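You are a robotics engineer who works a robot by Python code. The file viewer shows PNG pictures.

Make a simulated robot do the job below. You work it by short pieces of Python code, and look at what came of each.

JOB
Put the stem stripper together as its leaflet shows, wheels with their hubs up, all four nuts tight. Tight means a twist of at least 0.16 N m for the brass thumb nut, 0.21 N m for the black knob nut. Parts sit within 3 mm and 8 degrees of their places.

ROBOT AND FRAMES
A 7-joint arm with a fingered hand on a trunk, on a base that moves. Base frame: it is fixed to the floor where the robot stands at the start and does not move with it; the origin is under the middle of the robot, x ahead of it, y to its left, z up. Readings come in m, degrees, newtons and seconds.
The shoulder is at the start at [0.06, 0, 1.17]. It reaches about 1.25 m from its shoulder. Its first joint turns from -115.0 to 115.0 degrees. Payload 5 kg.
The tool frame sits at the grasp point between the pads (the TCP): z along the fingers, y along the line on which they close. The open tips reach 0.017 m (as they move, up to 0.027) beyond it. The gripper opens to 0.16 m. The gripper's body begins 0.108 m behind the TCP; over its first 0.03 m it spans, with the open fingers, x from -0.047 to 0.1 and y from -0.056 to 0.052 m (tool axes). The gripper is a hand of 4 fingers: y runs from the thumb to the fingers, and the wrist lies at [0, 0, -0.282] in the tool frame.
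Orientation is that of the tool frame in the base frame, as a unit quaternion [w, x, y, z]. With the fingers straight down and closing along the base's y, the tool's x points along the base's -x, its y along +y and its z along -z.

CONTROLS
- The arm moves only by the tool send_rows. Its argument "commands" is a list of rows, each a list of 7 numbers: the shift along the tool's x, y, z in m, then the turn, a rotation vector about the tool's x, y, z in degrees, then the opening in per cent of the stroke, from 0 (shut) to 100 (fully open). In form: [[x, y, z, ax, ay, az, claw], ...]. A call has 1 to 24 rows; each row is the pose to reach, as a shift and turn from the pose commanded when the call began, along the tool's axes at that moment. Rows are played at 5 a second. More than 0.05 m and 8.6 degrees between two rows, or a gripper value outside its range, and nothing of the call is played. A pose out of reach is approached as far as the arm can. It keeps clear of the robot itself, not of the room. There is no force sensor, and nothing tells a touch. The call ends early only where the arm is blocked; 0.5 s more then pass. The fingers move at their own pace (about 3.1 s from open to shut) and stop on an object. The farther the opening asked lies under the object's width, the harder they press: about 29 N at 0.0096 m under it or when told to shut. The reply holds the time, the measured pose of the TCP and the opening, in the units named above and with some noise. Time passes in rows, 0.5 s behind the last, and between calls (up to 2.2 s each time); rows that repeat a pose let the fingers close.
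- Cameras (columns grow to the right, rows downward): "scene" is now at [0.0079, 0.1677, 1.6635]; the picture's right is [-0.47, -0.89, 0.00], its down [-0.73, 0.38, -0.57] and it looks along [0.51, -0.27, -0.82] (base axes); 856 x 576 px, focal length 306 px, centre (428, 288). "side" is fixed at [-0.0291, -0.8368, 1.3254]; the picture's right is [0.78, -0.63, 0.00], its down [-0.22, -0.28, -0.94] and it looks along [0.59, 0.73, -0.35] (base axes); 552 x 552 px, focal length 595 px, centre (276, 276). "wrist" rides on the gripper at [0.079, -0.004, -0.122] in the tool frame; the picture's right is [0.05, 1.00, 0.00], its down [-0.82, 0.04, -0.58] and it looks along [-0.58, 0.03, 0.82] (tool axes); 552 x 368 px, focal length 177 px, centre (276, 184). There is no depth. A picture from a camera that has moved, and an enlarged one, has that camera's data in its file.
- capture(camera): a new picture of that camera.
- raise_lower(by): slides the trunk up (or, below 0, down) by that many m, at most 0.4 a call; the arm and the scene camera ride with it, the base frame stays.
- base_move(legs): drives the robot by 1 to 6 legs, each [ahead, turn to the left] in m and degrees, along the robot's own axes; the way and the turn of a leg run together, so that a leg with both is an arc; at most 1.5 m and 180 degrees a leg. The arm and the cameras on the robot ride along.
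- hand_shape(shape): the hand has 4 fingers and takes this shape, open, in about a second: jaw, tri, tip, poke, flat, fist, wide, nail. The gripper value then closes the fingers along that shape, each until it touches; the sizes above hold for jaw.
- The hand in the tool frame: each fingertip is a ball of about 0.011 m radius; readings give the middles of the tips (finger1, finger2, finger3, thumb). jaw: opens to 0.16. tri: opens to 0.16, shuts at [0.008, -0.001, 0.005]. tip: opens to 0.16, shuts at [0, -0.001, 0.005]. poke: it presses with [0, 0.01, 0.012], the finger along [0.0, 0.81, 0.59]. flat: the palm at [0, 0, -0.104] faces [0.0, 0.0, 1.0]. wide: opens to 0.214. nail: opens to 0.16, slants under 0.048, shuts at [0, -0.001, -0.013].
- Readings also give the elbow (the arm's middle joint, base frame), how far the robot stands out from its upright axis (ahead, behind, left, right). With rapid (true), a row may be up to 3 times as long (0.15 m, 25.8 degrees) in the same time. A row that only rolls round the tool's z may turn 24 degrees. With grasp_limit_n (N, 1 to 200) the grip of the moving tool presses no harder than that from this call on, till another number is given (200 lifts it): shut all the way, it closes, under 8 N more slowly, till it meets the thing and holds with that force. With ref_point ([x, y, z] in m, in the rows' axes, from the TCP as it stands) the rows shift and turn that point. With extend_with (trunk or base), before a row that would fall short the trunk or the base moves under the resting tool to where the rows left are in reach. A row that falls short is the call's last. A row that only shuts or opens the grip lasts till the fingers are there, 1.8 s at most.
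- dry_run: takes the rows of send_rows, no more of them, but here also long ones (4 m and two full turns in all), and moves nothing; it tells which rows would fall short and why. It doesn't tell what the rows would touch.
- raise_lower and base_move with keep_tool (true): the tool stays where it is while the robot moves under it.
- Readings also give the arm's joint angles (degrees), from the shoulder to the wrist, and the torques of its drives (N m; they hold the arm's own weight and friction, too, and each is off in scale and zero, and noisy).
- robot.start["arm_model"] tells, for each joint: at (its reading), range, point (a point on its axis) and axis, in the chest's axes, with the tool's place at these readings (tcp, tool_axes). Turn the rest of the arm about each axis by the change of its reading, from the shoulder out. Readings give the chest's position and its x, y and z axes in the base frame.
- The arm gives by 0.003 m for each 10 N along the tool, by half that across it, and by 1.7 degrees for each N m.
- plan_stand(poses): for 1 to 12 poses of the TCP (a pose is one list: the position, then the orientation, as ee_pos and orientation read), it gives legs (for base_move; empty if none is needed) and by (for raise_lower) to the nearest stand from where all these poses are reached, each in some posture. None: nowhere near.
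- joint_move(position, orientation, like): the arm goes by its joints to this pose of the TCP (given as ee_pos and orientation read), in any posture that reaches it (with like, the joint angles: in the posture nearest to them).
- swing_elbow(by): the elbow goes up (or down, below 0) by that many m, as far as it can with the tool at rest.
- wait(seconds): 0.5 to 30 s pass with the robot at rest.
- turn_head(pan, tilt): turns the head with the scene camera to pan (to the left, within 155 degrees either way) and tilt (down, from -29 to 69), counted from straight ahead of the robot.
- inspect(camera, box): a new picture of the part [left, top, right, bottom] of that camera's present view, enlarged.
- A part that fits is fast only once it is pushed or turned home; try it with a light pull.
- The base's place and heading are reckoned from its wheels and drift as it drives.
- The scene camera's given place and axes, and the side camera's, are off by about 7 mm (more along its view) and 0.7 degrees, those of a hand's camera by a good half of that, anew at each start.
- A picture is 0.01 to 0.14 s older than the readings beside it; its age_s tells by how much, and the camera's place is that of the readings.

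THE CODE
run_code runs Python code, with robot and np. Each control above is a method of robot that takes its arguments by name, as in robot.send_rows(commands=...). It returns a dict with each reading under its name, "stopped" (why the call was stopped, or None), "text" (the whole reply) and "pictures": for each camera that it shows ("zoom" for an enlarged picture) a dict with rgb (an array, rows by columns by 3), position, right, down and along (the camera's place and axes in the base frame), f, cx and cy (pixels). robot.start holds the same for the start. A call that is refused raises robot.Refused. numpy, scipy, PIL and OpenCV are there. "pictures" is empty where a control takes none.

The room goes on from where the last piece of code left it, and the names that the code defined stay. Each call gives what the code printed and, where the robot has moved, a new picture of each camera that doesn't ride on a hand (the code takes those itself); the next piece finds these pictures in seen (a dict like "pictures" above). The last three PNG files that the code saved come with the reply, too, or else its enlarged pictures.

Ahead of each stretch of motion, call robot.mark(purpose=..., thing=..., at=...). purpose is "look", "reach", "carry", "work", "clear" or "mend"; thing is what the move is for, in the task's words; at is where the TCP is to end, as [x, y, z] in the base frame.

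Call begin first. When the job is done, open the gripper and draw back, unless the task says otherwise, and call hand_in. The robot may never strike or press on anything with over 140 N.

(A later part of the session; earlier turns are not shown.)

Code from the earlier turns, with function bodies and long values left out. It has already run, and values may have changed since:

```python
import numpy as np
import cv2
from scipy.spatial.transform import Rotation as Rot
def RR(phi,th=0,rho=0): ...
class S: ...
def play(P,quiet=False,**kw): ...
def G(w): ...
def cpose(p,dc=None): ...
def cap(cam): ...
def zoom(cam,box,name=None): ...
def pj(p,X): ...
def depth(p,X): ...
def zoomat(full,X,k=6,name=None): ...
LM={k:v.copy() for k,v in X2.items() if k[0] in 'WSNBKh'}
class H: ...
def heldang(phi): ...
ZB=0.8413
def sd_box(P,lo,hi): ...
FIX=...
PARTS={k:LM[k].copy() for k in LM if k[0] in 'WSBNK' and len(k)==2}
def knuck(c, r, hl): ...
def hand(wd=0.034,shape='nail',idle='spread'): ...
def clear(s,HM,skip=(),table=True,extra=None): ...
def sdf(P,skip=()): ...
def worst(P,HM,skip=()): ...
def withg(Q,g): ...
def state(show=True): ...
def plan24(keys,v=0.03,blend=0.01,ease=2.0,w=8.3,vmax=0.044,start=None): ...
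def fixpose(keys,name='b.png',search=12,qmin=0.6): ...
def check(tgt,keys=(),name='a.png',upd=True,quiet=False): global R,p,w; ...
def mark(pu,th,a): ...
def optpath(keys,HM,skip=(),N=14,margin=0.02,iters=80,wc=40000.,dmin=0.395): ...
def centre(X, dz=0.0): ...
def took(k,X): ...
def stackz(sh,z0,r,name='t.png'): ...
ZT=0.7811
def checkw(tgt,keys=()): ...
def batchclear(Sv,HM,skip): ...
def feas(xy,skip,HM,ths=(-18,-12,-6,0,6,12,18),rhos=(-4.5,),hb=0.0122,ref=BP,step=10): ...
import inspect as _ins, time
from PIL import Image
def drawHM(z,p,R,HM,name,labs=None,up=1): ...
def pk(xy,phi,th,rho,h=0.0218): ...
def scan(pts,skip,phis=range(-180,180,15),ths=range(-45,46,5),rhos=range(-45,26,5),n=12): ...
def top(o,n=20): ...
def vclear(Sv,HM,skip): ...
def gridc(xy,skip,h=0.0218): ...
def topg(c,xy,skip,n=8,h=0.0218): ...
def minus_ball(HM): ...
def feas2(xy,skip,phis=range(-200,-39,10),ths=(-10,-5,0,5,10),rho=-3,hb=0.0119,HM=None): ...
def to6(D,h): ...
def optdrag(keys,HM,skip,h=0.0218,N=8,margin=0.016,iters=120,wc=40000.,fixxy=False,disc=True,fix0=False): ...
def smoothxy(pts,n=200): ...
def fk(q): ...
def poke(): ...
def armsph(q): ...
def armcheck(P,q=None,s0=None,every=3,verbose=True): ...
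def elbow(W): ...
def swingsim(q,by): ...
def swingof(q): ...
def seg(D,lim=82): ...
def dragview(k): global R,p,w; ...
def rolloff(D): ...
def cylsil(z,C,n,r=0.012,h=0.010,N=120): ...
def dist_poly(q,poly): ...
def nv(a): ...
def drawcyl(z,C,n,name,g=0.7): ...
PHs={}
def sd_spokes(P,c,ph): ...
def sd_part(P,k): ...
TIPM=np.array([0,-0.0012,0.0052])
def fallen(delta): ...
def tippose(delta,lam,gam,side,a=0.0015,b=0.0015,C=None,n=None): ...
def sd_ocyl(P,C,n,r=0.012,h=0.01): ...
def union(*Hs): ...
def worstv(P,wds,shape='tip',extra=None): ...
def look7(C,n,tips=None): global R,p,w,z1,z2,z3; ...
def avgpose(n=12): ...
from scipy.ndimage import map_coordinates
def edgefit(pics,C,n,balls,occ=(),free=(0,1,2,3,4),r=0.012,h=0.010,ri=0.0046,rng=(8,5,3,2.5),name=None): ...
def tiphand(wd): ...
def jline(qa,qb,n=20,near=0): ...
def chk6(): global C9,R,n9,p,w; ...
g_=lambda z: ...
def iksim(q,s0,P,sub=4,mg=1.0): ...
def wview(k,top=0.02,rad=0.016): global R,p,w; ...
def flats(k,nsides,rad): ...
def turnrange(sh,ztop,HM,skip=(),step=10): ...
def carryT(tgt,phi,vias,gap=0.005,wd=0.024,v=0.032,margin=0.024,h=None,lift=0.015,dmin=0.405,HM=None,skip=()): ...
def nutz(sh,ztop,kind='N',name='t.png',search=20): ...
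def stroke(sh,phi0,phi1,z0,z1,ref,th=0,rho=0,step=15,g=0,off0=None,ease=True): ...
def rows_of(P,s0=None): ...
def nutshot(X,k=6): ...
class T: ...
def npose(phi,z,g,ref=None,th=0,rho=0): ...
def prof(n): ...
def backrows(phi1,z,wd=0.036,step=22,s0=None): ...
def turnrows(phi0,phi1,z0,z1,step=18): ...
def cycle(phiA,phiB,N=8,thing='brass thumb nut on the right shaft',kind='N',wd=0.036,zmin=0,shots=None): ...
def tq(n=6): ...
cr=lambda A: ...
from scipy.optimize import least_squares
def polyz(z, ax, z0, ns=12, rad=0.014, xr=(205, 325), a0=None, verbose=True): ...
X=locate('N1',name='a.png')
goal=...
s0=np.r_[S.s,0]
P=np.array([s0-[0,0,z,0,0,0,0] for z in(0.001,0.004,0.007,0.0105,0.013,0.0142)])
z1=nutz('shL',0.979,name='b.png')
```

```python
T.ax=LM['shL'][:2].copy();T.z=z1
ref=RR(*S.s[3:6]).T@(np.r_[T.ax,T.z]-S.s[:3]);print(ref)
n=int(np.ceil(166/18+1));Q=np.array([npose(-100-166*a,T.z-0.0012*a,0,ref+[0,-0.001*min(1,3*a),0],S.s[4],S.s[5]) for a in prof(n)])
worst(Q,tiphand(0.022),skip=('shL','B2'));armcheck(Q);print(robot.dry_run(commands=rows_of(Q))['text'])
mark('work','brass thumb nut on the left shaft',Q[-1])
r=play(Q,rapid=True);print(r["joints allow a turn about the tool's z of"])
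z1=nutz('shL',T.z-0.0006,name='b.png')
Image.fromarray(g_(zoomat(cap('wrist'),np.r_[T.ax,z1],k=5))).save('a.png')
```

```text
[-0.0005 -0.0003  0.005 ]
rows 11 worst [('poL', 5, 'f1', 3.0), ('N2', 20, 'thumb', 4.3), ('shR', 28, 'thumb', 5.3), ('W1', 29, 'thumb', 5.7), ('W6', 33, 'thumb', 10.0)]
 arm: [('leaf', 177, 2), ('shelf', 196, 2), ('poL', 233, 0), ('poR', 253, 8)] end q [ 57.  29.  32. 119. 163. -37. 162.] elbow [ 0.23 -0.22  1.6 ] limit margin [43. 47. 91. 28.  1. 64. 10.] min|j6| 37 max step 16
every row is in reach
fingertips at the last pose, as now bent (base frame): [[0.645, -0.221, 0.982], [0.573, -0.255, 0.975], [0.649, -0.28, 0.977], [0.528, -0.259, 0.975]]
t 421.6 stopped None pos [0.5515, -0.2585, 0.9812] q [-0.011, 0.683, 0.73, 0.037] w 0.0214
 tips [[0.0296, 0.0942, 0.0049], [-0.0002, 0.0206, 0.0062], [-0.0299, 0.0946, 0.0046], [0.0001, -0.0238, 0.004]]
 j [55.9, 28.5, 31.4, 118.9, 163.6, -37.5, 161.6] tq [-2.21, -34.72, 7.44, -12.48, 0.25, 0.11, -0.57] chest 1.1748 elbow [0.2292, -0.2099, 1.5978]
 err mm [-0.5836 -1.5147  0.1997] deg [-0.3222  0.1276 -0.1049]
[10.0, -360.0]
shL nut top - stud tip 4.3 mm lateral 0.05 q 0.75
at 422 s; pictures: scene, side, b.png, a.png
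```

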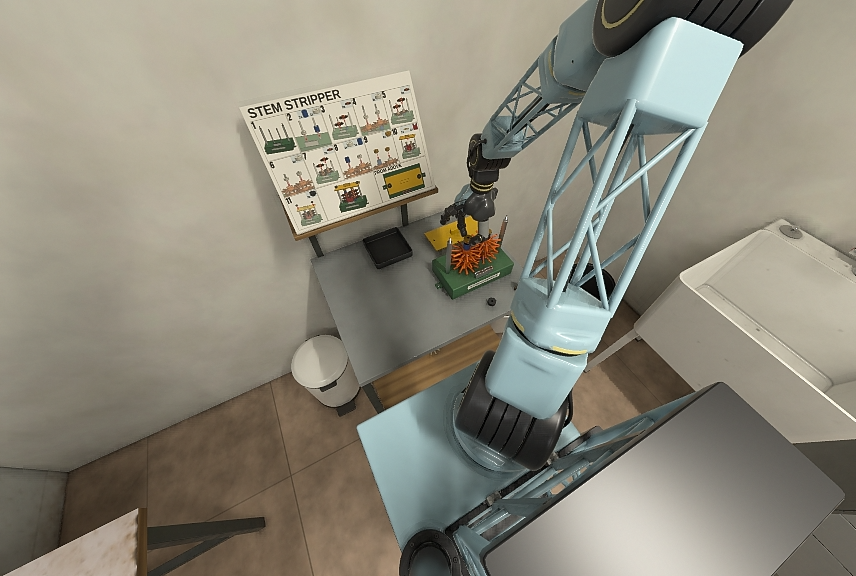

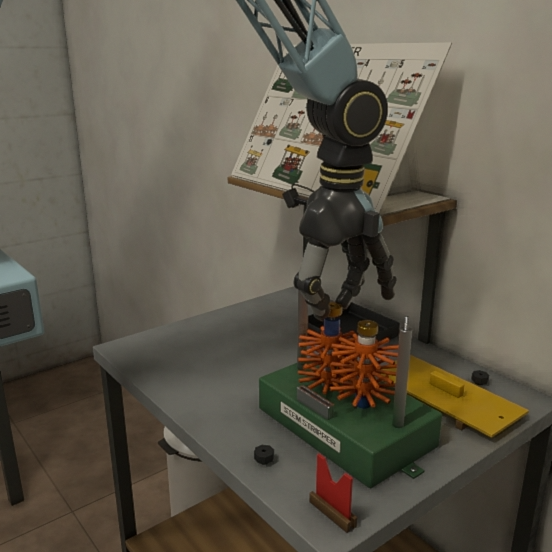

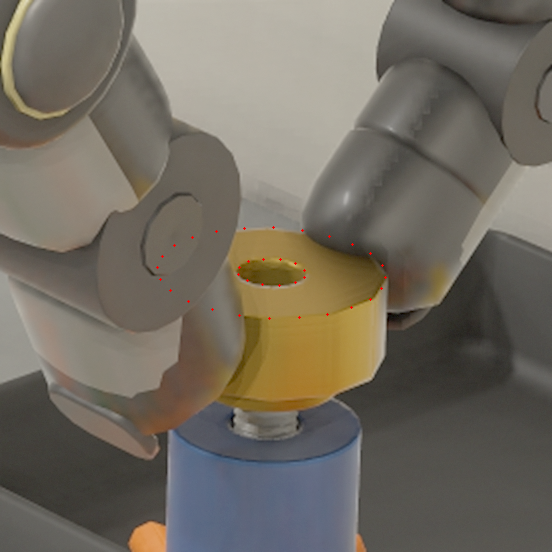

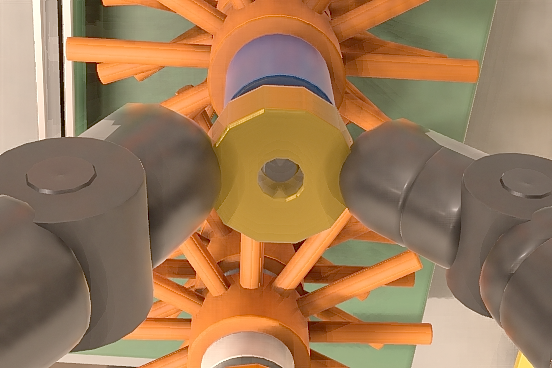

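```python
T.z=z1;T.ref=np.array([0,-0.0020,0.0024])
B=backrows(-35,T.z);worst(B,hand(0.036,'tip'),skip=('shL','B2'));worst(turnrows(-35,-266,0.972,0.972),tiphand(0.0235),skip=('shL','B2'))
sh_=[]
for i in range(5):
    cycle(-35,-266,thing='brass thumb nut on the left shaft',shots=sh_);zm=nutz('shL',T.z,name='b.png');print('expected %.1f'%((T.z-LM['shL'][2])*1000))
    if abs(zm-T.z)>0.0005: break
    T.z=(T.z+zm)/2
Image.fromarray(np.vstack([np.hstack(sh_[:2]),np.hstack(sh_[-2:])])).save('a.png')
```

```text
rows 13 worst [('poL', 8, 'f2', 4.7), ('N2', 14, 'thumb', 4.7), ('shR', 23, 'thumb', 4.7), ('S5', 24, 'thumb', 4.7), ('W1', 27, 'f2', 12.0)]
rows 14 worst [('poL', 4, 'f1', 9.0), ('N2', 18, 'thumb', 7.7), ('W1', 22, 'f2', 0.0), ('shR', 26, 'thumb', 8.7), ('W6', 27, 'f2', 2.7)]
grip 0.0226 [[0.0299, 0.1111, -0.0041], [0.0006, 0.0198, 0.0057], [-0.0303, 0.1126, -0.0049], [0.0004, -0.0256, 0.0041]] j [82.4, 54.8, 75.4, 119.5, 116.8, -62.3, -29.4]
end  0.0238 [[0.0302, 0.0951, 0.0052], [0.0006, 0.0198, 0.0057], [-0.0305, 0.0971, 0.0043], [0.0004, -0.0256, 0.0041]] j [50.7, 27.9, 27.8, 119.2, 159.0, -37.6, 167.1] tq [0.08, 0.17, -0.43]
shL nut top - stud tip 3.5 mm lateral 0.03 q 0.71
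expected 3.5
grip 0.0238 [[0.0299, 0.112, -0.0046], [0.0006, 0.0198, 0.0057], [-0.03, 0.1131, -0.0051], [-0.0005, -0.0258, 0.0041]] j [82.5, 55.3, 75.8, 119.4, 116.5, -62.9, -29.1]
end  0.0231 [[0.0294, 0.0931, 0.005], [0.0006, 0.0198, 0.0057], [-0.0299, 0.0947, 0.0042], [-0.0005, -0.0258, 0.0041]] j [51.4, 28.1, 28.7, 119.1, 158.3, -37.7, 168.1] tq [0.16, 0.02, -0.43]
shL nut top - stud tip 2.7 mm lateral 0.01 q 0.74
expected 2.7
grip 0.0235 [[0.0298, 0.1131, -0.0056], [0.0006, 0.0198, 0.0057], [-0.0295, 0.1097, -0.0028], [-0.0005, -0.0258, 0.0041]] j [82.5, 55.2, 75.9, 119.4, 116.6, -63.1, -29.1]
end  0.0235 [[0.0298, 0.0942, 0.0042], [0.0006, 0.0198, 0.0057], [-0.0298, 0.095, 0.0058], [-0.0005, -0.0258, 0.0041]] j [51.8, 28.3, 29.1, 119.2, 158.1, -37.5, 168.0] tq [0.11, -0.21, -0.38]
shL nut top - stud tip 1.8 mm lateral 0.11 q 0.58
expected 1.9
grip 0.0243 [[0.0305, 0.1076, -0.0018], [0.0006, 0.0198, 0.0057], [-0.0299, 0.1118, -0.0042], [-0.0005, -0.0258, 0.0041]] j [82.6, 55.8, 76.0, 119.4, 115.9, -63.3, -28.7]
end  0.0245 [[0.0301, 0.0944, 0.0044], [0.0006, 0.0198, 0.0057], [-0.0299, 0.0947, 0.0049], [-0.0005, -0.0258, 0.0041]] j [51.9, 28.3, 29.3, 119.2, 158.0, -37.5, 168.3] tq [0.35, 0.1, -0.48]
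shL nut top - stud tip 1.0 mm lateral 0.04 q 0.57
expected 1.0
grip 0.0245 [[0.0303, 0.1112, -0.0047], [0.0006, 0.0198, 0.0057], [-0.0296, 0.112, -0.0033], [-0.0005, -0.0258, 0.0041]] j [82.6, 56.0, 76.1, 119.4, 115.7, -63.4, -28.7]
end  0.024 [[0.0301, 0.0934, 0.0054], [0.0006, 0.0198, 0.0057], [-0.03, 0.095, 0.0056], [-0.0005, -0.0258, 0.0041]] j [52.0, 28.4, 29.4, 119.3, 157.5, -37.4, 168.6] tq [0.17, -0.2, -0.42]
shL nut top - stud tip 0.2 mm lateral 0.01 q 0.71
expected 0.2
at 464 s; pictures: scene, side, b.png, a.png
```

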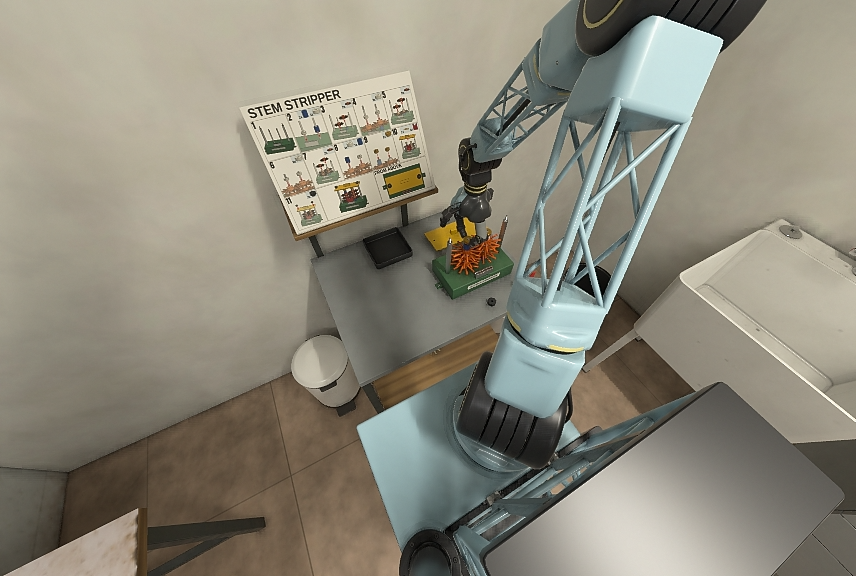

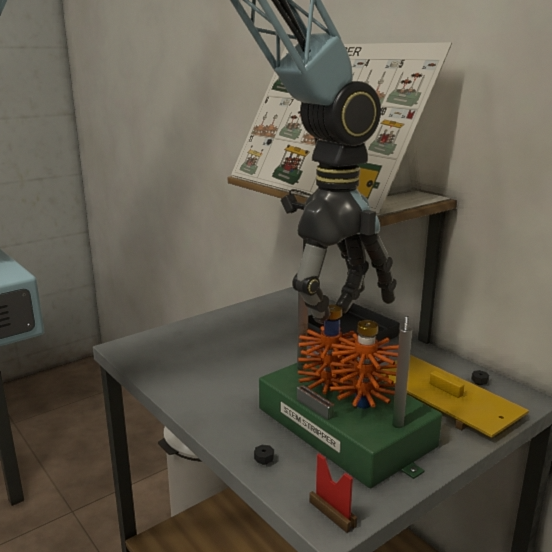

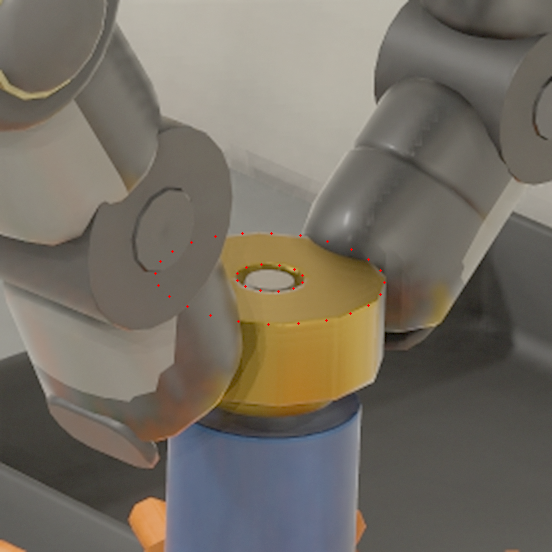

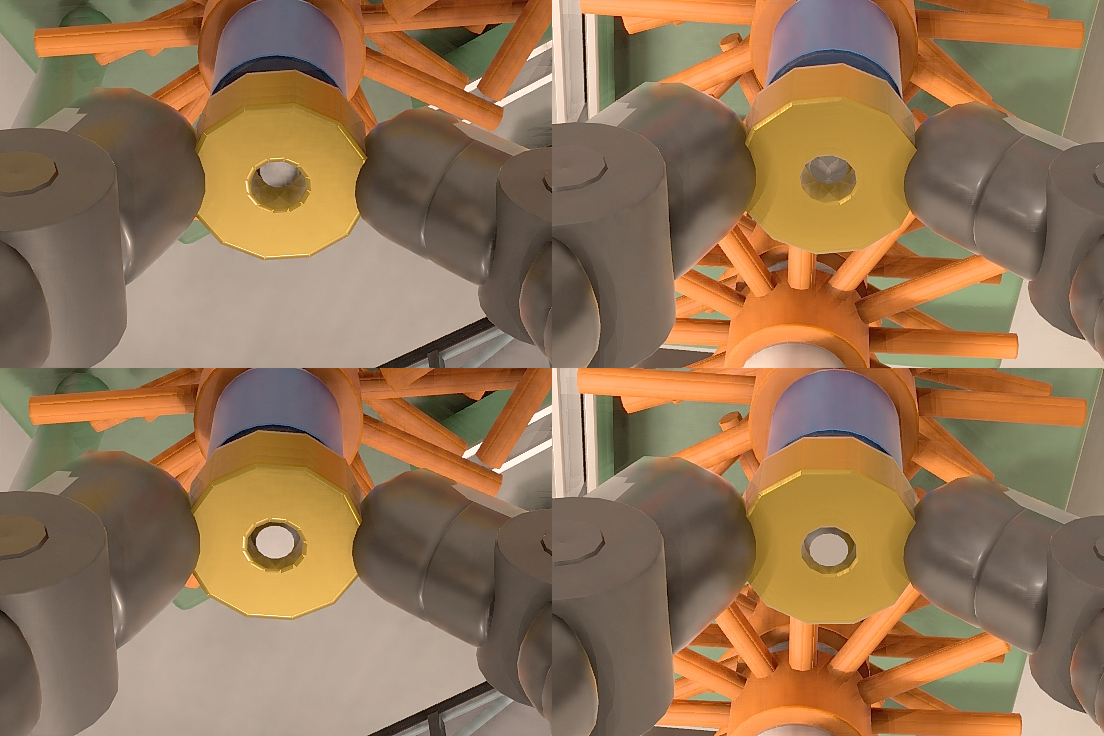

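```python
T.ref=np.array([0,-0.0021,0.0011])
P=backrows(-85,T.z);P=np.vstack([P,np.r_[P[-1,:6],0]]);z2=LM['shL'][2]-0.0002
fs=[-93,-108,-126,-144,-162,-179,-194,-206,-216,-225,-233,-241,-247]
Q=np.array([npose(f,max(T.z-T.lead*(-85-f)/360,z2),0) for f in fs])
worst(P[:-1],hand(0.036,'tip'),skip=('shL','B2'));worst(Q,tiphand(0.023),skip=('shL','B2'))
mark('work','brass thumb nut on the left shaft',Q[-1])
r=play(P,rapid=True,grasp_limit_n=16);a=zoomat(cap('wrist'),np.r_[T.ax,T.z],k=6)
r=play(Q,rapid=True);T.z=z2
b=zoomat(cap('wrist'),np.r_[T.ax,T.z],k=6);Image.fromarray(np.hstack([g_(a),g_(b)])).save('a.png')
zm=nutz('shL',T.z,name='b.png');s1=zoomat(cap('side'),np.r_[T.ax,T.z-0.008],k=12)
```

```text
rows 11 worst [('poL', 4, 'f2', 4.7), ('N2', 12, 'thumb', 4.7), ('shR', 21, 'thumb', 4.7), ('S5', 22, 'thumb', 4.7), ('W1', 22, 'thumb', 6.7)]
rows 13 worst [('poL', 3, 'f1', 6.7), ('N2', 17, 'thumb', 5.0), ('W1', 21, 'thumb', 6.7), ('W6', 26, 'f2', 8.3), ('S2', 46, 'f2', 0.3)]
t 468.7 stopped None pos [0.5496, -0.2564, 0.9724] q [0.001, 0.736, -0.676, -0.001] w 0.0224
 tips [[0.0307, 0.1101, -0.0028], [0.0, 0.0191, 0.0053], [-0.0303, 0.1114, -0.0049], [-0.0001, -0.0251, 0.0037]]
 j [79.6, 48.8, 69.0, 119.6, 122.1, -56.0, 17.2] tq [-2.07, -36.09, 15.6, -10.21, 0.25, -0.51, -0.4] chest 1.1774 elbow [0.1702, -0.3709, 1.4929]
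 err mm [ 0.7002  1.024  -1.2685] deg [-0.0071  0.162  -0.1336]
t 471.8 stopped None pos [0.5539, -0.2563, 0.9711] q [-0.001, 0.547, 0.837, 0.0] w 0.0223
 tips [[0.0295, 0.0954, 0.005], [0.0, 0.0191, 0.0053], [-0.0294, 0.0939, 0.0047], [-0.0001, -0.0259, 0.0037]]
 j [55.4, 29.8, 33.9, 119.2, 153.8, -38.4, 152.3] tq [-1.91, -36.09, 7.9, -13.48, 0.42, 0.24, -0.03] chest 1.1774 elbow [0.2393, -0.2161, 1.5927]
 err mm [ 0.9751  0.1205 -2.1334] deg [0.0633 0.0956 0.6688]
shL nut top - stud tip -0.3 mm lateral 0.75 q 0.28
at 472 s; pictures: scene, side, a.png, b.png
```

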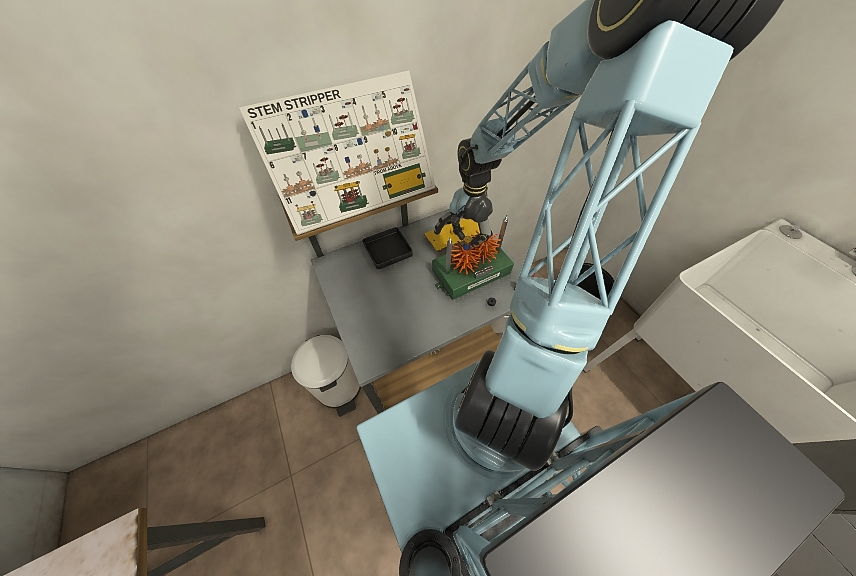

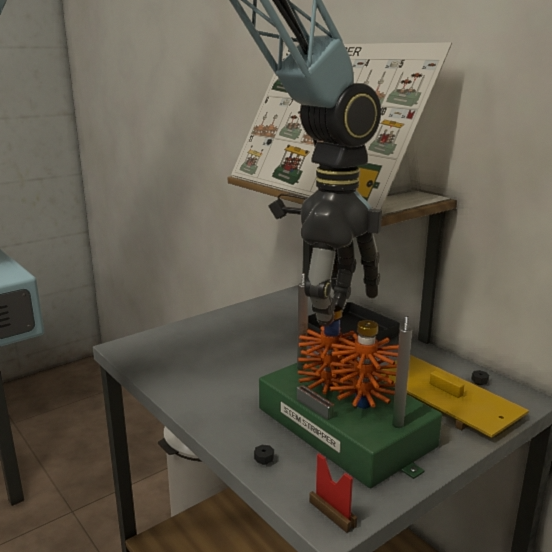

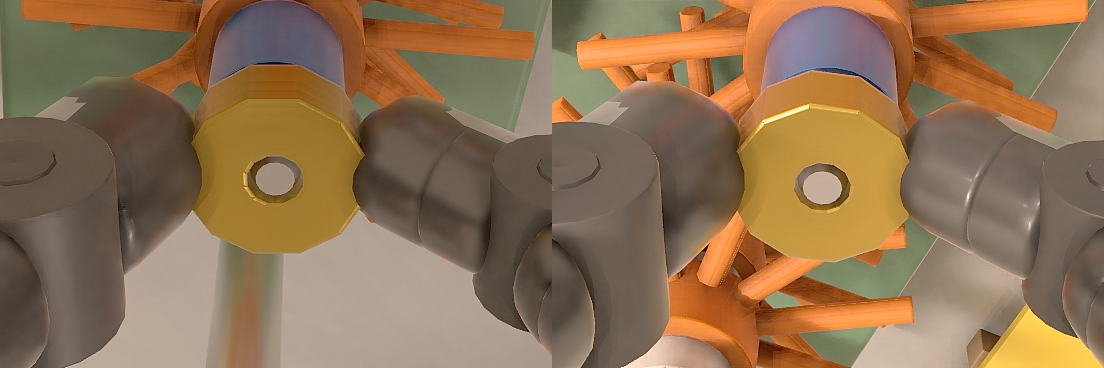

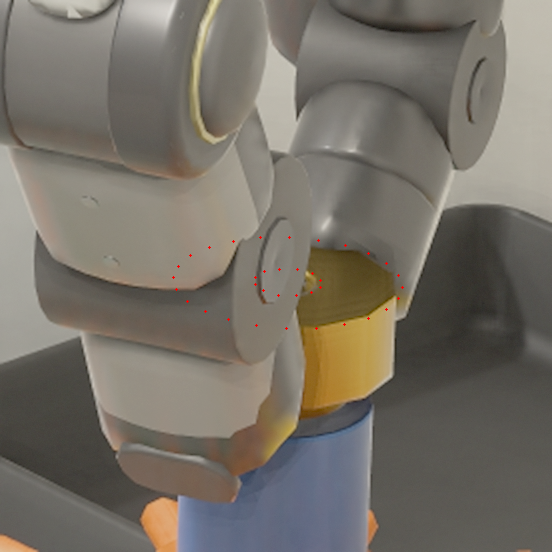

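```python
PARTS['N1']=np.r_[LM['shL'][:2],0.9721]
sd=cap('side')
zb=zoomat(sd,[0.40,-0.43,0.82],k=6);zs=zoomat(sd,[0.488,-0.293,0.855],k=8)
Image.fromarray(np.hstack([g_(zb),g_(zs)])).save('a.png')
sc=cap('scene')
zl=zoom('scene',[380,120,440,170]);Image.fromarray(zl['rgb']).save('b.png')
w=cap('wrist');Image.fromarray(g_(w)).resize((1104,736)).save('c.png')
```

```text
at 472 s; pictures: a.png, b.png, c.png
```

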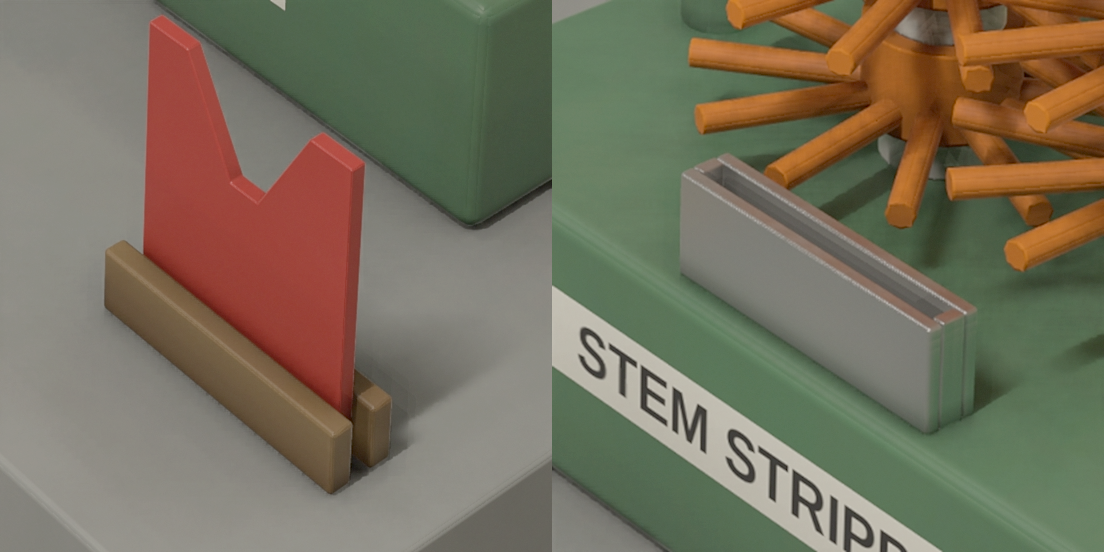

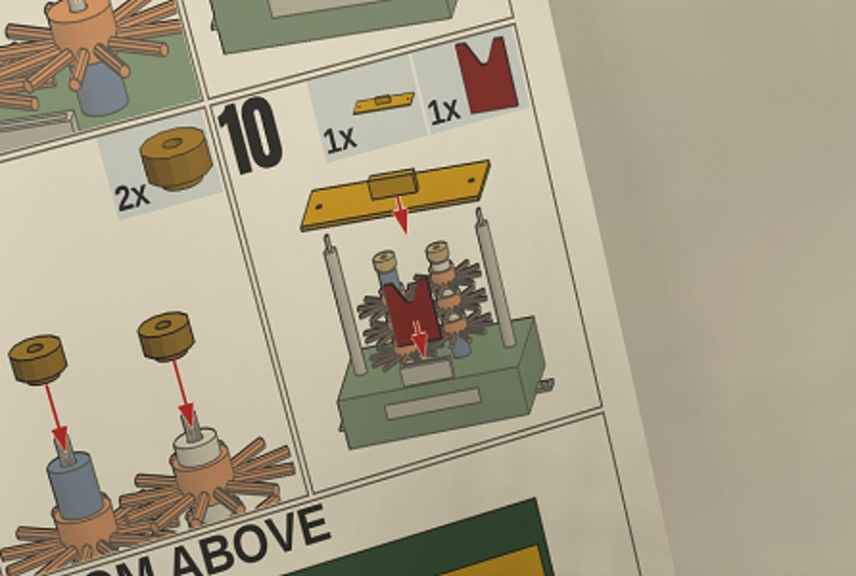

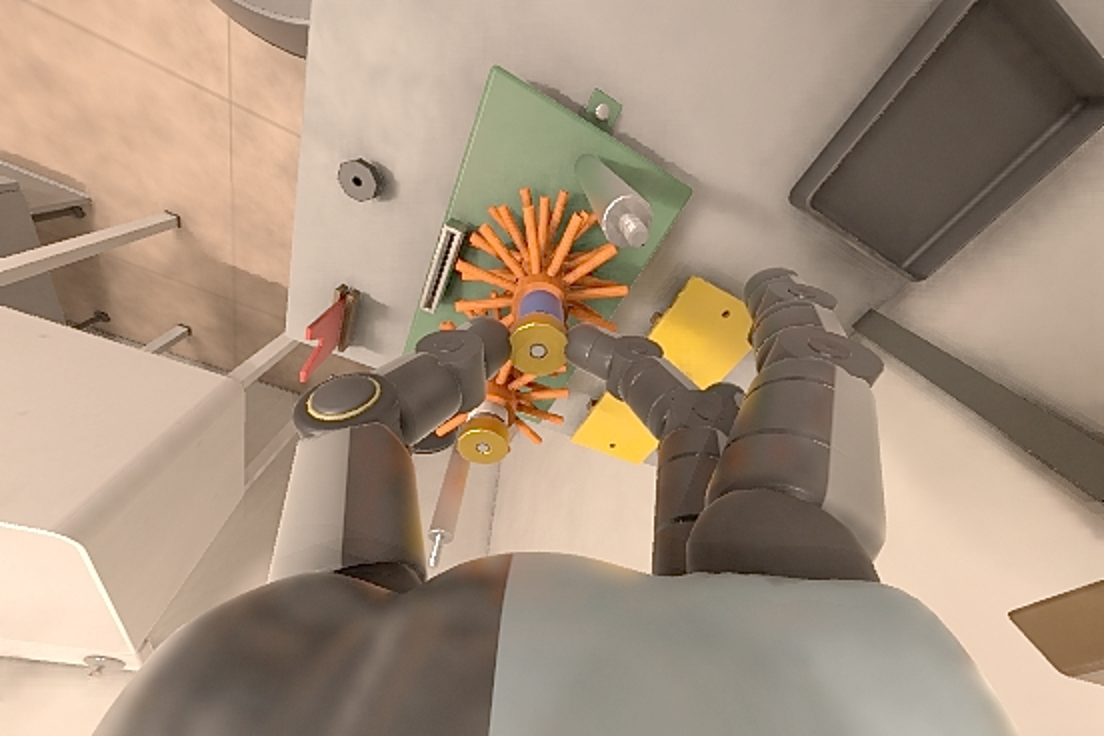

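```python
w,p,R=state()
wb=zoomat(w,[0.40,-0.43,0.83],k=6);ws=zoomat(w,[0.488,-0.293,0.86],k=6)
Image.fromarray(np.hstack([g_(wb),g_(ws)])).save('a.png')
cs=zoomat(sc,[0.488,-0.293,0.86],k=14);Image.fromarray(g_(cs)).save('b.png')
```

```text
cmd [   0.5529   -0.2564    0.9732 -247.        0.        0.    ] read-cmd mm [-1.8 -0.2  0.6] deg [ 0.14 -0.07  0.54]
at 472 s; pictures: a.png, b.png
```

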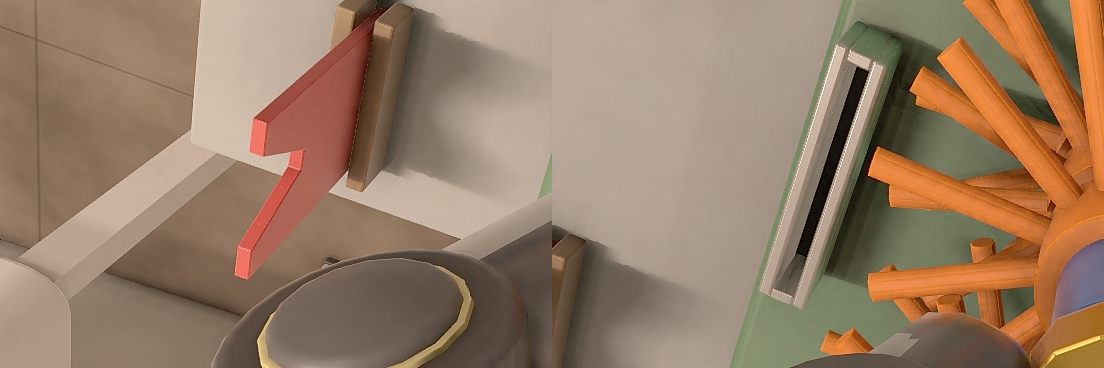

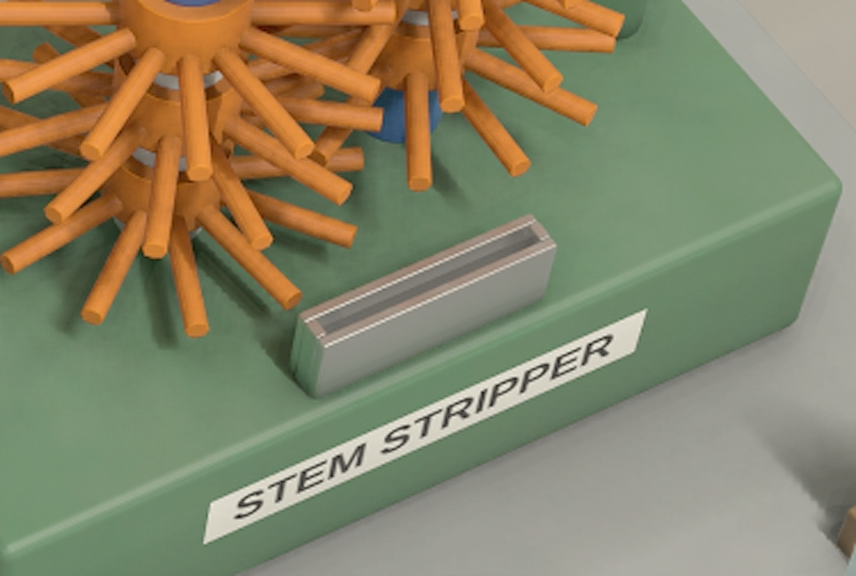

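```python
dp,xw=fixpose(['poL','K1','hL','hR','N2'],name='t.png')
def fxp(z,x):
    z=dict(z);o,_=cpose(z);Rx=Rot.from_rotvec(x[3:]).as_matrix();z['o0']=o+x[:3]+Rx@(z['o0']-o);z['R0']=Rx@z['R0'];return z
ws2,wb2=fxp(ws,xw),fxp(wb,xw)
def slotpts(x):
    c=np.array(x[:3]);Rz=Rot.from_euler('z',x[3],degrees=True).as_matrix();D={}
    for nm,a,b in(('o',x[4],x[5]),('i',x[6],x[7])):
        for k,(i,j) in dict(FL=(-1,1),BL=(1,1),BR=(1,-1),FR=(-1,-1)).items():
            D[nm+k]=c+Rz@np.array([i*a/2,j*b/2,0]);D[nm+k+'b']=np.r_[D[nm+k][:2],ZB]
    return D
obs=[(cs,dict(oBL=(298,317),oFL=(322,349),oFR=(557,243),oBR=(532,215),iBL=(317,319),iFL=(327,334),iFR=(541,238),iBR=(530,224),oFLb=(314,398),oFRb=(544,297))),
(zs,dict(oFL=(129,173),oBL=(175,153),oBR=(426,308),oFR=(379,333),iFL=(153,172),iBL=(172,163),iBR=(403,307),iFR=(382,317),oFLb=(128,273),oFRb=(377,434))),
(ws2,dict(oFL=(284,43),oBL=(334,62),oBR=(249,308),oFR=(208,291),iFL=(301,66),iBL=(318,72),iBR=(242,297),iFR=(224,291)))]
def res(x):
    D=slotpts(x);return np.concatenate([(pj(z,D[k])-uv)*depth(z,D[k])/z['f']*1000 for z,o in obs for k,uv in o.items()])
s=least_squares(res,[0.488,-0.293,0.863,0,0.013,0.07,0.005,0.062],x_scale=[1e-3]*3+[1]+[1e-3]*4);SL=s.x;print('slot',SL.round(5),'rms mm',s.fun.std());print(s.fun.reshape(-1,2).round(1).T)
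def bladeloc(W,t,Hh,a,b,d):
    D={}
    for f,x in(('F',-t/2),('B',t/2)):
        for k,(y,z) in dict(LL=(W/2,Hh),LI=(a/2,Hh),NL=(b/2,Hh-d),NR=(-b/2,Hh-d),RI=(-a/2,Hh),RR=(-W/2,Hh),Rb=(-W/2,0),Lb=(W/2,0)).items(): D[f+k]=np.array([x,y,z])
    return D
def bladepts(x):
    Rm=Rot.from_euler('zyx',[x[2],x[3],0],degrees=True).as_matrix();return {k:np.r_[x[:2],ZT]+Rm@v for k,v in bladeloc(*x[4:]).items()}
obsb=[(zb,dict(FLL=(149,24),BLL=(163,15),BLI=(199,38),FLI=(187,48),FNL=(229,182),BNL=(242,176),BNR=(268,194),FNR=(257,204),FRI=(311,141),BRI=(324,132),BRR=(364,160),FRR=(352,170))),
(wb2,dict(FLL=(252,119),BLL=(267,123),BLI=(265,156),FLI=(250,153),BNL=(303,152),BNR=(301,170),FNR=(288,166),FRI=(237,247),BRI=(251,251),BRR=(248,279),FRR=(234,275)))]
def res(x):
    D=bladepts(x);return np.concatenate([(pj(z,D[k])-uv)*depth(z,D[k])/z['f']*1000 for z,o in obsb for k,uv in o.items()])
s=least_squares(res,[0.40,-0.43,0,0,0.06,0.004,0.08,0.036,0.01,0.028],x_scale=[1e-3]*2+[1,1]+[1e-3]*6);BL=s.x;print('blade',BL.round(5),'rms mm',s.fun.std());print(s.fun.reshape(-1,2).round(1).T)
RING=['LL','LI','NL','NR','RI','RR','Rb','Lb']
def drawsegs(z,segs,col=(0,255,0),im=None):
    im=g_(z).copy() if im is None else im
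    for a,b in segs:
        for q in pj(z,np.linspace(a,b,max(2,int(np.linalg.norm(a-b)/0.002)))): cv2.circle(im,(int(q[0]),int(q[1])),1,col,-1)
    return im
def bsegs(D): return [(D[f+RING[i]],D[f+RING[(i+1)%8]]) for f in'FB' for i in range(8)]
Image.fromarray(drawsegs(zb,bsegs(bladepts(BL)))).save('a.png');Image.fromarray(drawsegs(wb2,bsegs(bladepts(BL)))).save('b.png')
```

```text
pose fix mm [ 0.47  0.23 -0.08] deg [-0.01 -0.04  0.01] res [-0.4 -0.6 -0.2  0.3  0.7  1.2 -0.4 -0.3  0.7 -0.1] ['poL', 'K1', 'hL', 'hR', 'N2']
slot [ 0.487  -0.2929  0.8629 -0.3877  0.011   0.068   0.0046  0.0623] rms mm 0.39809218831733845
[[ 0.   0.2 -0.1 -0.2 -0.4 -0.4 -0.4 -0.3 -0.5 -0.5  0.3  0.   0.1  0.4  0.1  0.  -0.1  0.3  0.2  0.1  0.3 -0.2  0.2 -0.1 -1.2 -0.6 -0.3 -0.3]
 [-0.6 -0.6  0.2 -0.4  0.1 -0.3  0.3  0.6  0.5  0.3 -0.1  0.   0.3 -0.3  0.2  0.4  0.4  0.2 -0.1  0.3 -0.1  0.8  0.7  0.6 -1.  -0.2 -0.1 -0.5]]
blade [ 0.4047 -0.4169 -0.4885  0.182   0.0593  0.0037  0.075   0.0366  0.0078  0.0249] rms mm 0.23849749363952147
[[ 0.2 -0.   0.1 -0.1  0.2  0.2  0.2 -0.2 -0.1 -0.   0.  -0.2  0.2  0.1 -0.4 -0.3  0.1 -0.1 -0.2  0.2  0.1 -0.   0.1]
 [-0.5 -0.1  0.7  0.1  0.1 -0.2  0.2 -0.3 -0.2  0.   0.3 -0.1 -0.   0.3  0.1 -0.5 -0.4  0.  -0.2  0.1  0.3  0.1 -0.1]]
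at 472 s; pictures: t.png, a.png, b.png
```

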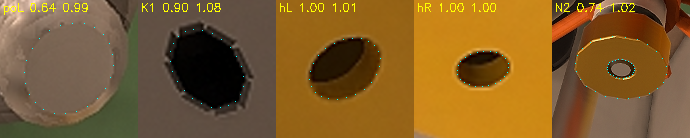

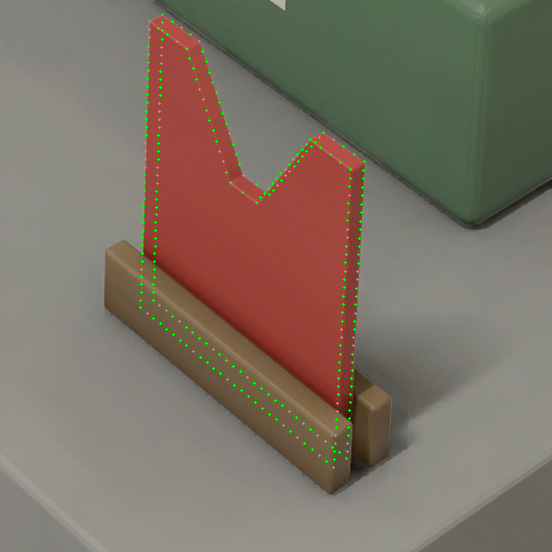

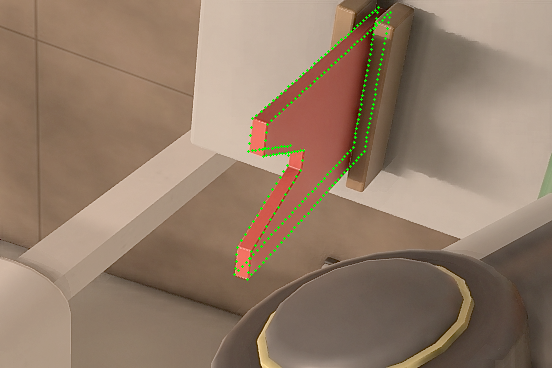

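```python
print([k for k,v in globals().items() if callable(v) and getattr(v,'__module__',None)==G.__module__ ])
print(PHs);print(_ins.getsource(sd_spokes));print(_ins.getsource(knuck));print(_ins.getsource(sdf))
def phase(k,pics):
    c=PARTS[k];best=[]
    for a in np.arange(0,30,0.5):
        sc_=0
        for z in pics:
            I=z['rgb'].astype(float);O=(I[...,0]-I[...,2])/(I.sum(-1)+1)
            for i in range(12):
                t=np.radians(a+30*i);Pp=np.array([[c[0]+r_*np.cos(t),c[1]+r_*np.sin(t),c[2]-0.014] for r_ in np.linspace(0.025,0.048,8)]);q=pj(z,Pp)
                sc_+=map_coordinates(O*I.sum(-1)**0.5,[q[:,1],q[:,0]],order=1).mean()
        best.append((sc_,a))
    return max(best)[1]
z3=zoomat(sc,[0.55,-0.293,0.91],k=12);z4=zoomat(sd,[0.55,-0.293,0.91],k=4)
im3=g_(z3).copy();im4=g_(z4).copy()
for k,col in(('W6',(0,255,0)),('W1',(0,255,255)),('W2',(0,0,255)),('W3',(255,0,255))):
    a=phase(k,[z3,z4]);print(k,a);c=PARTS[k]
    for z,im in((z3,im3),(z4,im4)):
        for q in pj(z,np.array([[c[0]+0.05*np.cos(t),c[1]+0.05*np.sin(t),c[2]-0.014] for t in np.radians(a+30*np.arange(12))])): cv2.circle(im,(int(q[0]),int(q[1])),3,col,-1)
Image.fromarray(im3).save('a.png');Image.fromarray(im4).save('b.png')
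```

```text
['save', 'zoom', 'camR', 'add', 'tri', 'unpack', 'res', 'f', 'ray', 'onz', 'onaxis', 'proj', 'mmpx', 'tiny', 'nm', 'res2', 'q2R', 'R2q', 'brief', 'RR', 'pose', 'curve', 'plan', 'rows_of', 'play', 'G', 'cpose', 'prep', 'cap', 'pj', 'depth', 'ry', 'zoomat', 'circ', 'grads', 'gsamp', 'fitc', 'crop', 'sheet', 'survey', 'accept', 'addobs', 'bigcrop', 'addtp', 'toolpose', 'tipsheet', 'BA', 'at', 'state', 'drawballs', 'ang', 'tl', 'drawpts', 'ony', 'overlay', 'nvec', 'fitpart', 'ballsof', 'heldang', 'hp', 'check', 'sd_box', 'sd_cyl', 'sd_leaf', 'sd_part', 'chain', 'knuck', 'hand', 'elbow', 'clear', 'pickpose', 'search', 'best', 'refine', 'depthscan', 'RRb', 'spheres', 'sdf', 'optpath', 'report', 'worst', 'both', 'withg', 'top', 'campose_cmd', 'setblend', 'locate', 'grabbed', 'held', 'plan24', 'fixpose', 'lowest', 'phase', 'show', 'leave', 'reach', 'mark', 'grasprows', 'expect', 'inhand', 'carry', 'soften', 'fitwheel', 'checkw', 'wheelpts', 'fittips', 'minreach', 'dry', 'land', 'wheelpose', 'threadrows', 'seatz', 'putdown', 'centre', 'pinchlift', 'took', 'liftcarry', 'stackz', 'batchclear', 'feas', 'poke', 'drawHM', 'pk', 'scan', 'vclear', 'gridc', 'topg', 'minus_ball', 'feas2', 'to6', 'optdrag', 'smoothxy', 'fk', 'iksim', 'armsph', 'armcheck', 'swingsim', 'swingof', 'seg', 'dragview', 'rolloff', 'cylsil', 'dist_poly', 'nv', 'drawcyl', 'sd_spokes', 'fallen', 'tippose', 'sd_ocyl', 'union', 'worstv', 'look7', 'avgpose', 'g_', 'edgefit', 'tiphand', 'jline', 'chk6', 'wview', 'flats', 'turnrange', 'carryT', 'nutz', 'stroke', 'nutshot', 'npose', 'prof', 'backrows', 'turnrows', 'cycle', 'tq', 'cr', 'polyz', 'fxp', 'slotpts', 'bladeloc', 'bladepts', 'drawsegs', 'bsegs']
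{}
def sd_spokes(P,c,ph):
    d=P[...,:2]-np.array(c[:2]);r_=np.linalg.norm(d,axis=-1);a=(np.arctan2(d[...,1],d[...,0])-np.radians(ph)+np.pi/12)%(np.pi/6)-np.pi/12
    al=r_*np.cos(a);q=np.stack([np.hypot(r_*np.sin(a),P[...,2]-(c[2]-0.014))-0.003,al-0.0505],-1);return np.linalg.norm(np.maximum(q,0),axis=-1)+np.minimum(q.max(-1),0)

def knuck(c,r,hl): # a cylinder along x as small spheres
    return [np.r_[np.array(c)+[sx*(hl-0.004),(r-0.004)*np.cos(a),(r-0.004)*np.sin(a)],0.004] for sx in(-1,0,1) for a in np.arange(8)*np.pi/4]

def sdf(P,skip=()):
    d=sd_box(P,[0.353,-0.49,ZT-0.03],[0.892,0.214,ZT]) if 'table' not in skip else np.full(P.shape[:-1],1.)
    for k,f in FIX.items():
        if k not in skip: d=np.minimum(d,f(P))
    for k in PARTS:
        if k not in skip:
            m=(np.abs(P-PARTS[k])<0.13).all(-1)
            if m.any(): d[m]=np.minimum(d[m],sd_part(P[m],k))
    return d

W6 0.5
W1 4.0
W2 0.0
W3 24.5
at 472 s; pictures: a.png, b.png
```

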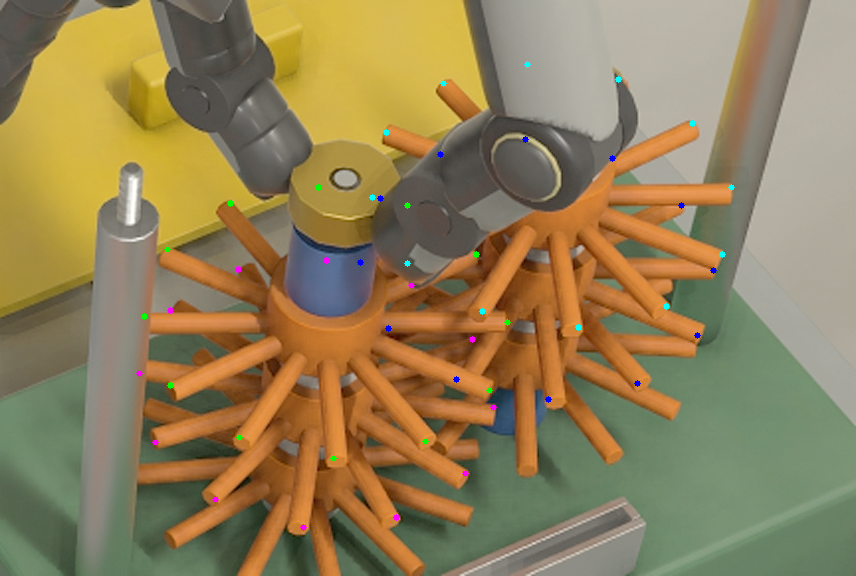

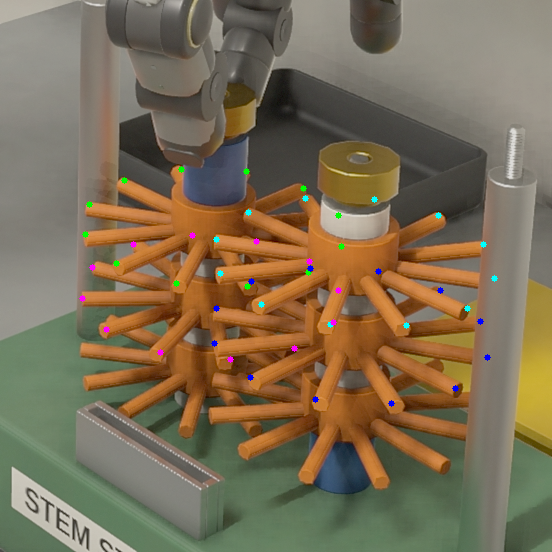

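```python
PHs.update(W6=0.5,W1=4.0,W2=0.0,W3=24.5)
FIX['blade']=lambda P:np.minimum(sd_box(P,[0.4027,-0.447,ZT],[0.4067,-0.387,ZT+0.075]),sd_box(P,[0.396,-0.453,ZT],[0.414,-0.381,ZT+0.016]))
FIX['slot']=lambda P:sd_box(P,[0.4815,-0.327,ZB],[0.4925,-0.259,ZB+0.022])
for th in(0,6,12,18):
  for dz in(0,0.008,0.023):
    s=np.r_[np.array([0.4852,-0.2929,ZB+0.068+dz])-RR(-180.4,th,-1.4)@TIPM,-180.4,th,-1.4]
    print(th,dz,[(round(float(c[0])*1000,1),c[1],str(c[2])) for c in clear(s,tiphand(0.057),skip=())[:4]])
S.ep=np.zeros(3);S.eR=np.eye(3);H.kind=None
def bladepose(B,h=0.068,th=12,dx=-0.0003): return np.r_[np.array([B[0]+dx+h*np.radians(B[3]),B[1],ZT+h])-RR(-180+B[2],th,-1.4)@TIPM,-180+B[2],th,-1.4]
goal=bladepose(BL);pre=goal+[0,0,0.026,0,0,0];s0=S.s.copy()
HM=union(hand(0.038,'tip'),hand(0.074,'tip')) if True else None
Q=optpath([s0+[0,0,0.03,2,0,0],[0.52,-0.275,1.04,-228,3,0],[0.44,-0.36,0.99,-200,9,-1],pre+[0,0,0.02,0,0,0]],HM,margin=0.025,N=12,iters=150,dmin=0.405)
P=plan24(withg(np.vstack([Q,pre]),G(0.038)),v=0.03,blend=0.01,ease=2.0,start=np.r_[s0,G(0.038)])
P=np.vstack([np.r_[s0,G(0.038)],P]);wds=np.interp(np.arange(len(P)),[3,8],[0.038,0.074]);P[:,6]=G(wds);worstv(P,wds);qq=armcheck(P);print(P.round(3))
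```

```text
0 0 [(-0.0, 'W1', 'thumb'), (3.4, 'W2', 'thumb'), (3.8, 'W6', 'f1'), (13.1, 'poL', 'f3')]
0 0.008 [(2.7, 'W1', 'thumb'), (4.3, 'W6', 'f2'), (7.2, 'W2', 'thumb'), (13.1, 'poL', 'f3')]
0 0.023 [(2.7, 'W1', 'thumb'), (8.7, 'W6', 'f2'), (13.1, 'poL', 'f3'), (18.8, 'W2', 'thumb')]
6 0 [(2.5, 'W1', 'thumb'), (3.5, 'W2', 'thumb'), (5.2, 'W6', 'f2'), (13.4, 'W3', 'f2')]
6 0.008 [(4.2, 'W6', 'f2'), (4.4, 'W1', 'thumb'), (7.2, 'W2', 'thumb'), (17.2, 'poL', 'f3')]
6 0.023 [(2.7, 'W1', 'thumb'), (8.7, 'W6', 'f2'), (17.2, 'poL', 'f3'), (18.8, 'W2', 'thumb')]
12 0 [(3.5, 'W2', 'thumb'), (4.3, 'W1', 'thumb'), (5.5, 'W6', 'f2'), (13.4, 'W3', 'f2')]
12 0.008 [(4.2, 'W6', 'f2'), (5.2, 'W1', 'thumb'), (7.2, 'W2', 'thumb'), (18.6, 'poL', 'f1')]
12 0.023 [(2.7, 'W1', 'thumb'), (8.7, 'W6', 'f2'), (18.6, 'poL', 'f1'), (18.8, 'W2', 'thumb')]
18 0 [(3.5, 'W2', 'thumb'), (5.4, 'W6', 'f2'), (6.4, 'W1', 'thumb'), (13.3, 'W3', 'f2')]
18 0.008 [(4.2, 'W6', 'f2'), (5.8, 'W1', 'thumb'), (7.2, 'W2', 'thumb'), (19.6, 'poL', 'f1')]
18 0.023 [(2.7, 'W1', 'thumb'), (8.6, 'W6', 'f2'), (18.8, 'W2', 'thumb'), (19.6, 'poL', 'f1')]
rows 14 [('N1', 3.0, 'thumb', 0), ('B2', 9.4, 'thumb', 0), ('shL', 13.2, 'thumb', 0), ('blade', 14.1, 'thumb', 13), ('poL', 23.8, 'f1', 5.5), ('W1', 26.0, 'thumb', 0)]
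 arm: [('leaf', 189, 0), ('shelf', 202, 0), ('poL', 231, 0), ('poR', 233, 13)] end q [ 92.  42.  43. 126. 132. -22.  76.] elbow [ 0.08 -0.36  1.53] limit margin [18. 44. 98. 20.  7. 74. 20.] min|j6| 22 max step 10
[[   0.553   -0.256    0.973 -247.       0.       0.      23.75 ]
 [   0.553   -0.256    0.98  -246.516    0.       0.      23.75 ]
 [   0.552   -0.257    1.002 -244.837    0.054   -0.091   23.75 ]
 [   0.54    -0.278    1.017 -238.537    1.191   -1.901   23.75 ]
 [   0.523   -0.301    1.018 -231.663    2.454   -3.413   28.25 ]
 [   0.505   -0.323    1.014 -224.694    3.752   -4.592   32.75 ]
 [   0.486   -0.343    1.004 -217.392    5.162   -5.249   37.25 ]
 [   0.467   -0.36     0.991 -209.893    6.639   -5.41    41.75 ]
 [   0.45    -0.375    0.974 -202.538    8.067   -5.127   46.25 ]
 [   0.434   -0.388    0.953 -195.614    9.341   -4.271   46.25 ]
 [   0.421   -0.401    0.931 -189.009   10.513   -3.102   46.25 ]
 [   0.408   -0.412    0.908 -182.539   11.643   -1.819   46.25 ]
 [   0.404   -0.416    0.887 -180.489   12.      -1.4     46.25 ]
 [   0.404   -0.416    0.88  -180.489   12.      -1.4     46.25 ]]
at 472 s; pictures: none, as the robot has not moved
```

```python
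goal=bladepose(BL,th=10);pre=goal+[0,0,0.026,0,0,0]
Q=optpath([s0+[0,0,0.03,2,0,0],[0.52,-0.275,1.04,-228,3,0],[0.44,-0.36,0.99,-200,8,-1],pre+[0,0,0.02,0,0,0]],HM,margin=0.025,N=12,iters=150,dmin=0.405)
P=plan24(withg(np.vstack([Q,pre]),G(0.038)),v=0.03,blend=0.01,ease=2.0,start=np.r_[s0,G(0.038)])
P=np.vstack([np.r_[s0,G(0.038)],P]);wds=np.interp(np.arange(len(P)),[3,8],[0.038,0.074]);P[:,6]=G(wds);worstv(P,wds);qq=armcheck(P)
mark('reach','red blade',goal)
r=play(P,grasp_limit_n=10)
w,p,R=state();wb=zoomat(w,np.r_[BL[:2],ZT+0.05],k=3);zb=zoomat(cap('side'),np.r_[BL[:2],ZT+0.055],k=5)
Image.fromarray(drawsegs(wb,bsegs(bladepts(BL)))).save('a.png');Image.fromarray(drawsegs(zb,bsegs(bladepts(BL)))).save('b.png')
for sh in('shL','shR'): nutz(sh,0.9721,name='t2.png')
import os;os.remove('t2.png')
```

```text
rows 14 [('N1', 3.0, 'thumb', 0), ('B2', 9.4, 'thumb', 0), ('shL', 13.2, 'thumb', 0), ('blade', 14.1, 'thumb', 13), ('poL', 23.8, 'f1', 5.5), ('W1', 26.0, 'thumb', 0)]
 arm: [('leaf', 189, 0), ('shelf', 202, 0), ('poR', 226, 13), ('poL', 231, 0)] end q [ 91.  42.  43. 126. 132. -24.  77.] elbow [ 0.08 -0.36  1.53] limit margin [20. 44. 98. 21.  7. 74. 20.] min|j6| 24 max step 10
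t 476.2 stopped None pos [0.4025, -0.416, 0.8787] q [0.087, 0.002, 0.996, 0.012] w 0.0735
 tips [[0.0298, 0.1252, -0.0152], [0.0002, 0.0471, 0.0074], [-0.0302, 0.1241, -0.015], [-0.0002, -0.0489, 0.0056]]
 j [91.6, 42.4, 43.9, 125.8, 129.4, -24.7, 80.1] tq [-2.35, -37.3, 10.98, -8.45, 0.19, 0.1, -0.33] chest 1.1778 elbow [0.0811, -0.3619, 1.5242]
 err mm [-1.2006 -0.1461 -1.5483] deg [0.0114 0.02   0.1371]
cmd [   0.4037   -0.4159    0.8802 -180.4885   10.       -1.4   ] read-cmd mm [-0.2  0.2  1.2] deg [ 0.2  -0.    0.02]
shL nut top - stud tip -3.1 mm lateral 2.82 q 0.31
shR nut top - stud tip -0.1 mm lateral 0.26 q 0.40
at 476 s; pictures: scene, side, a.png, b.png
```

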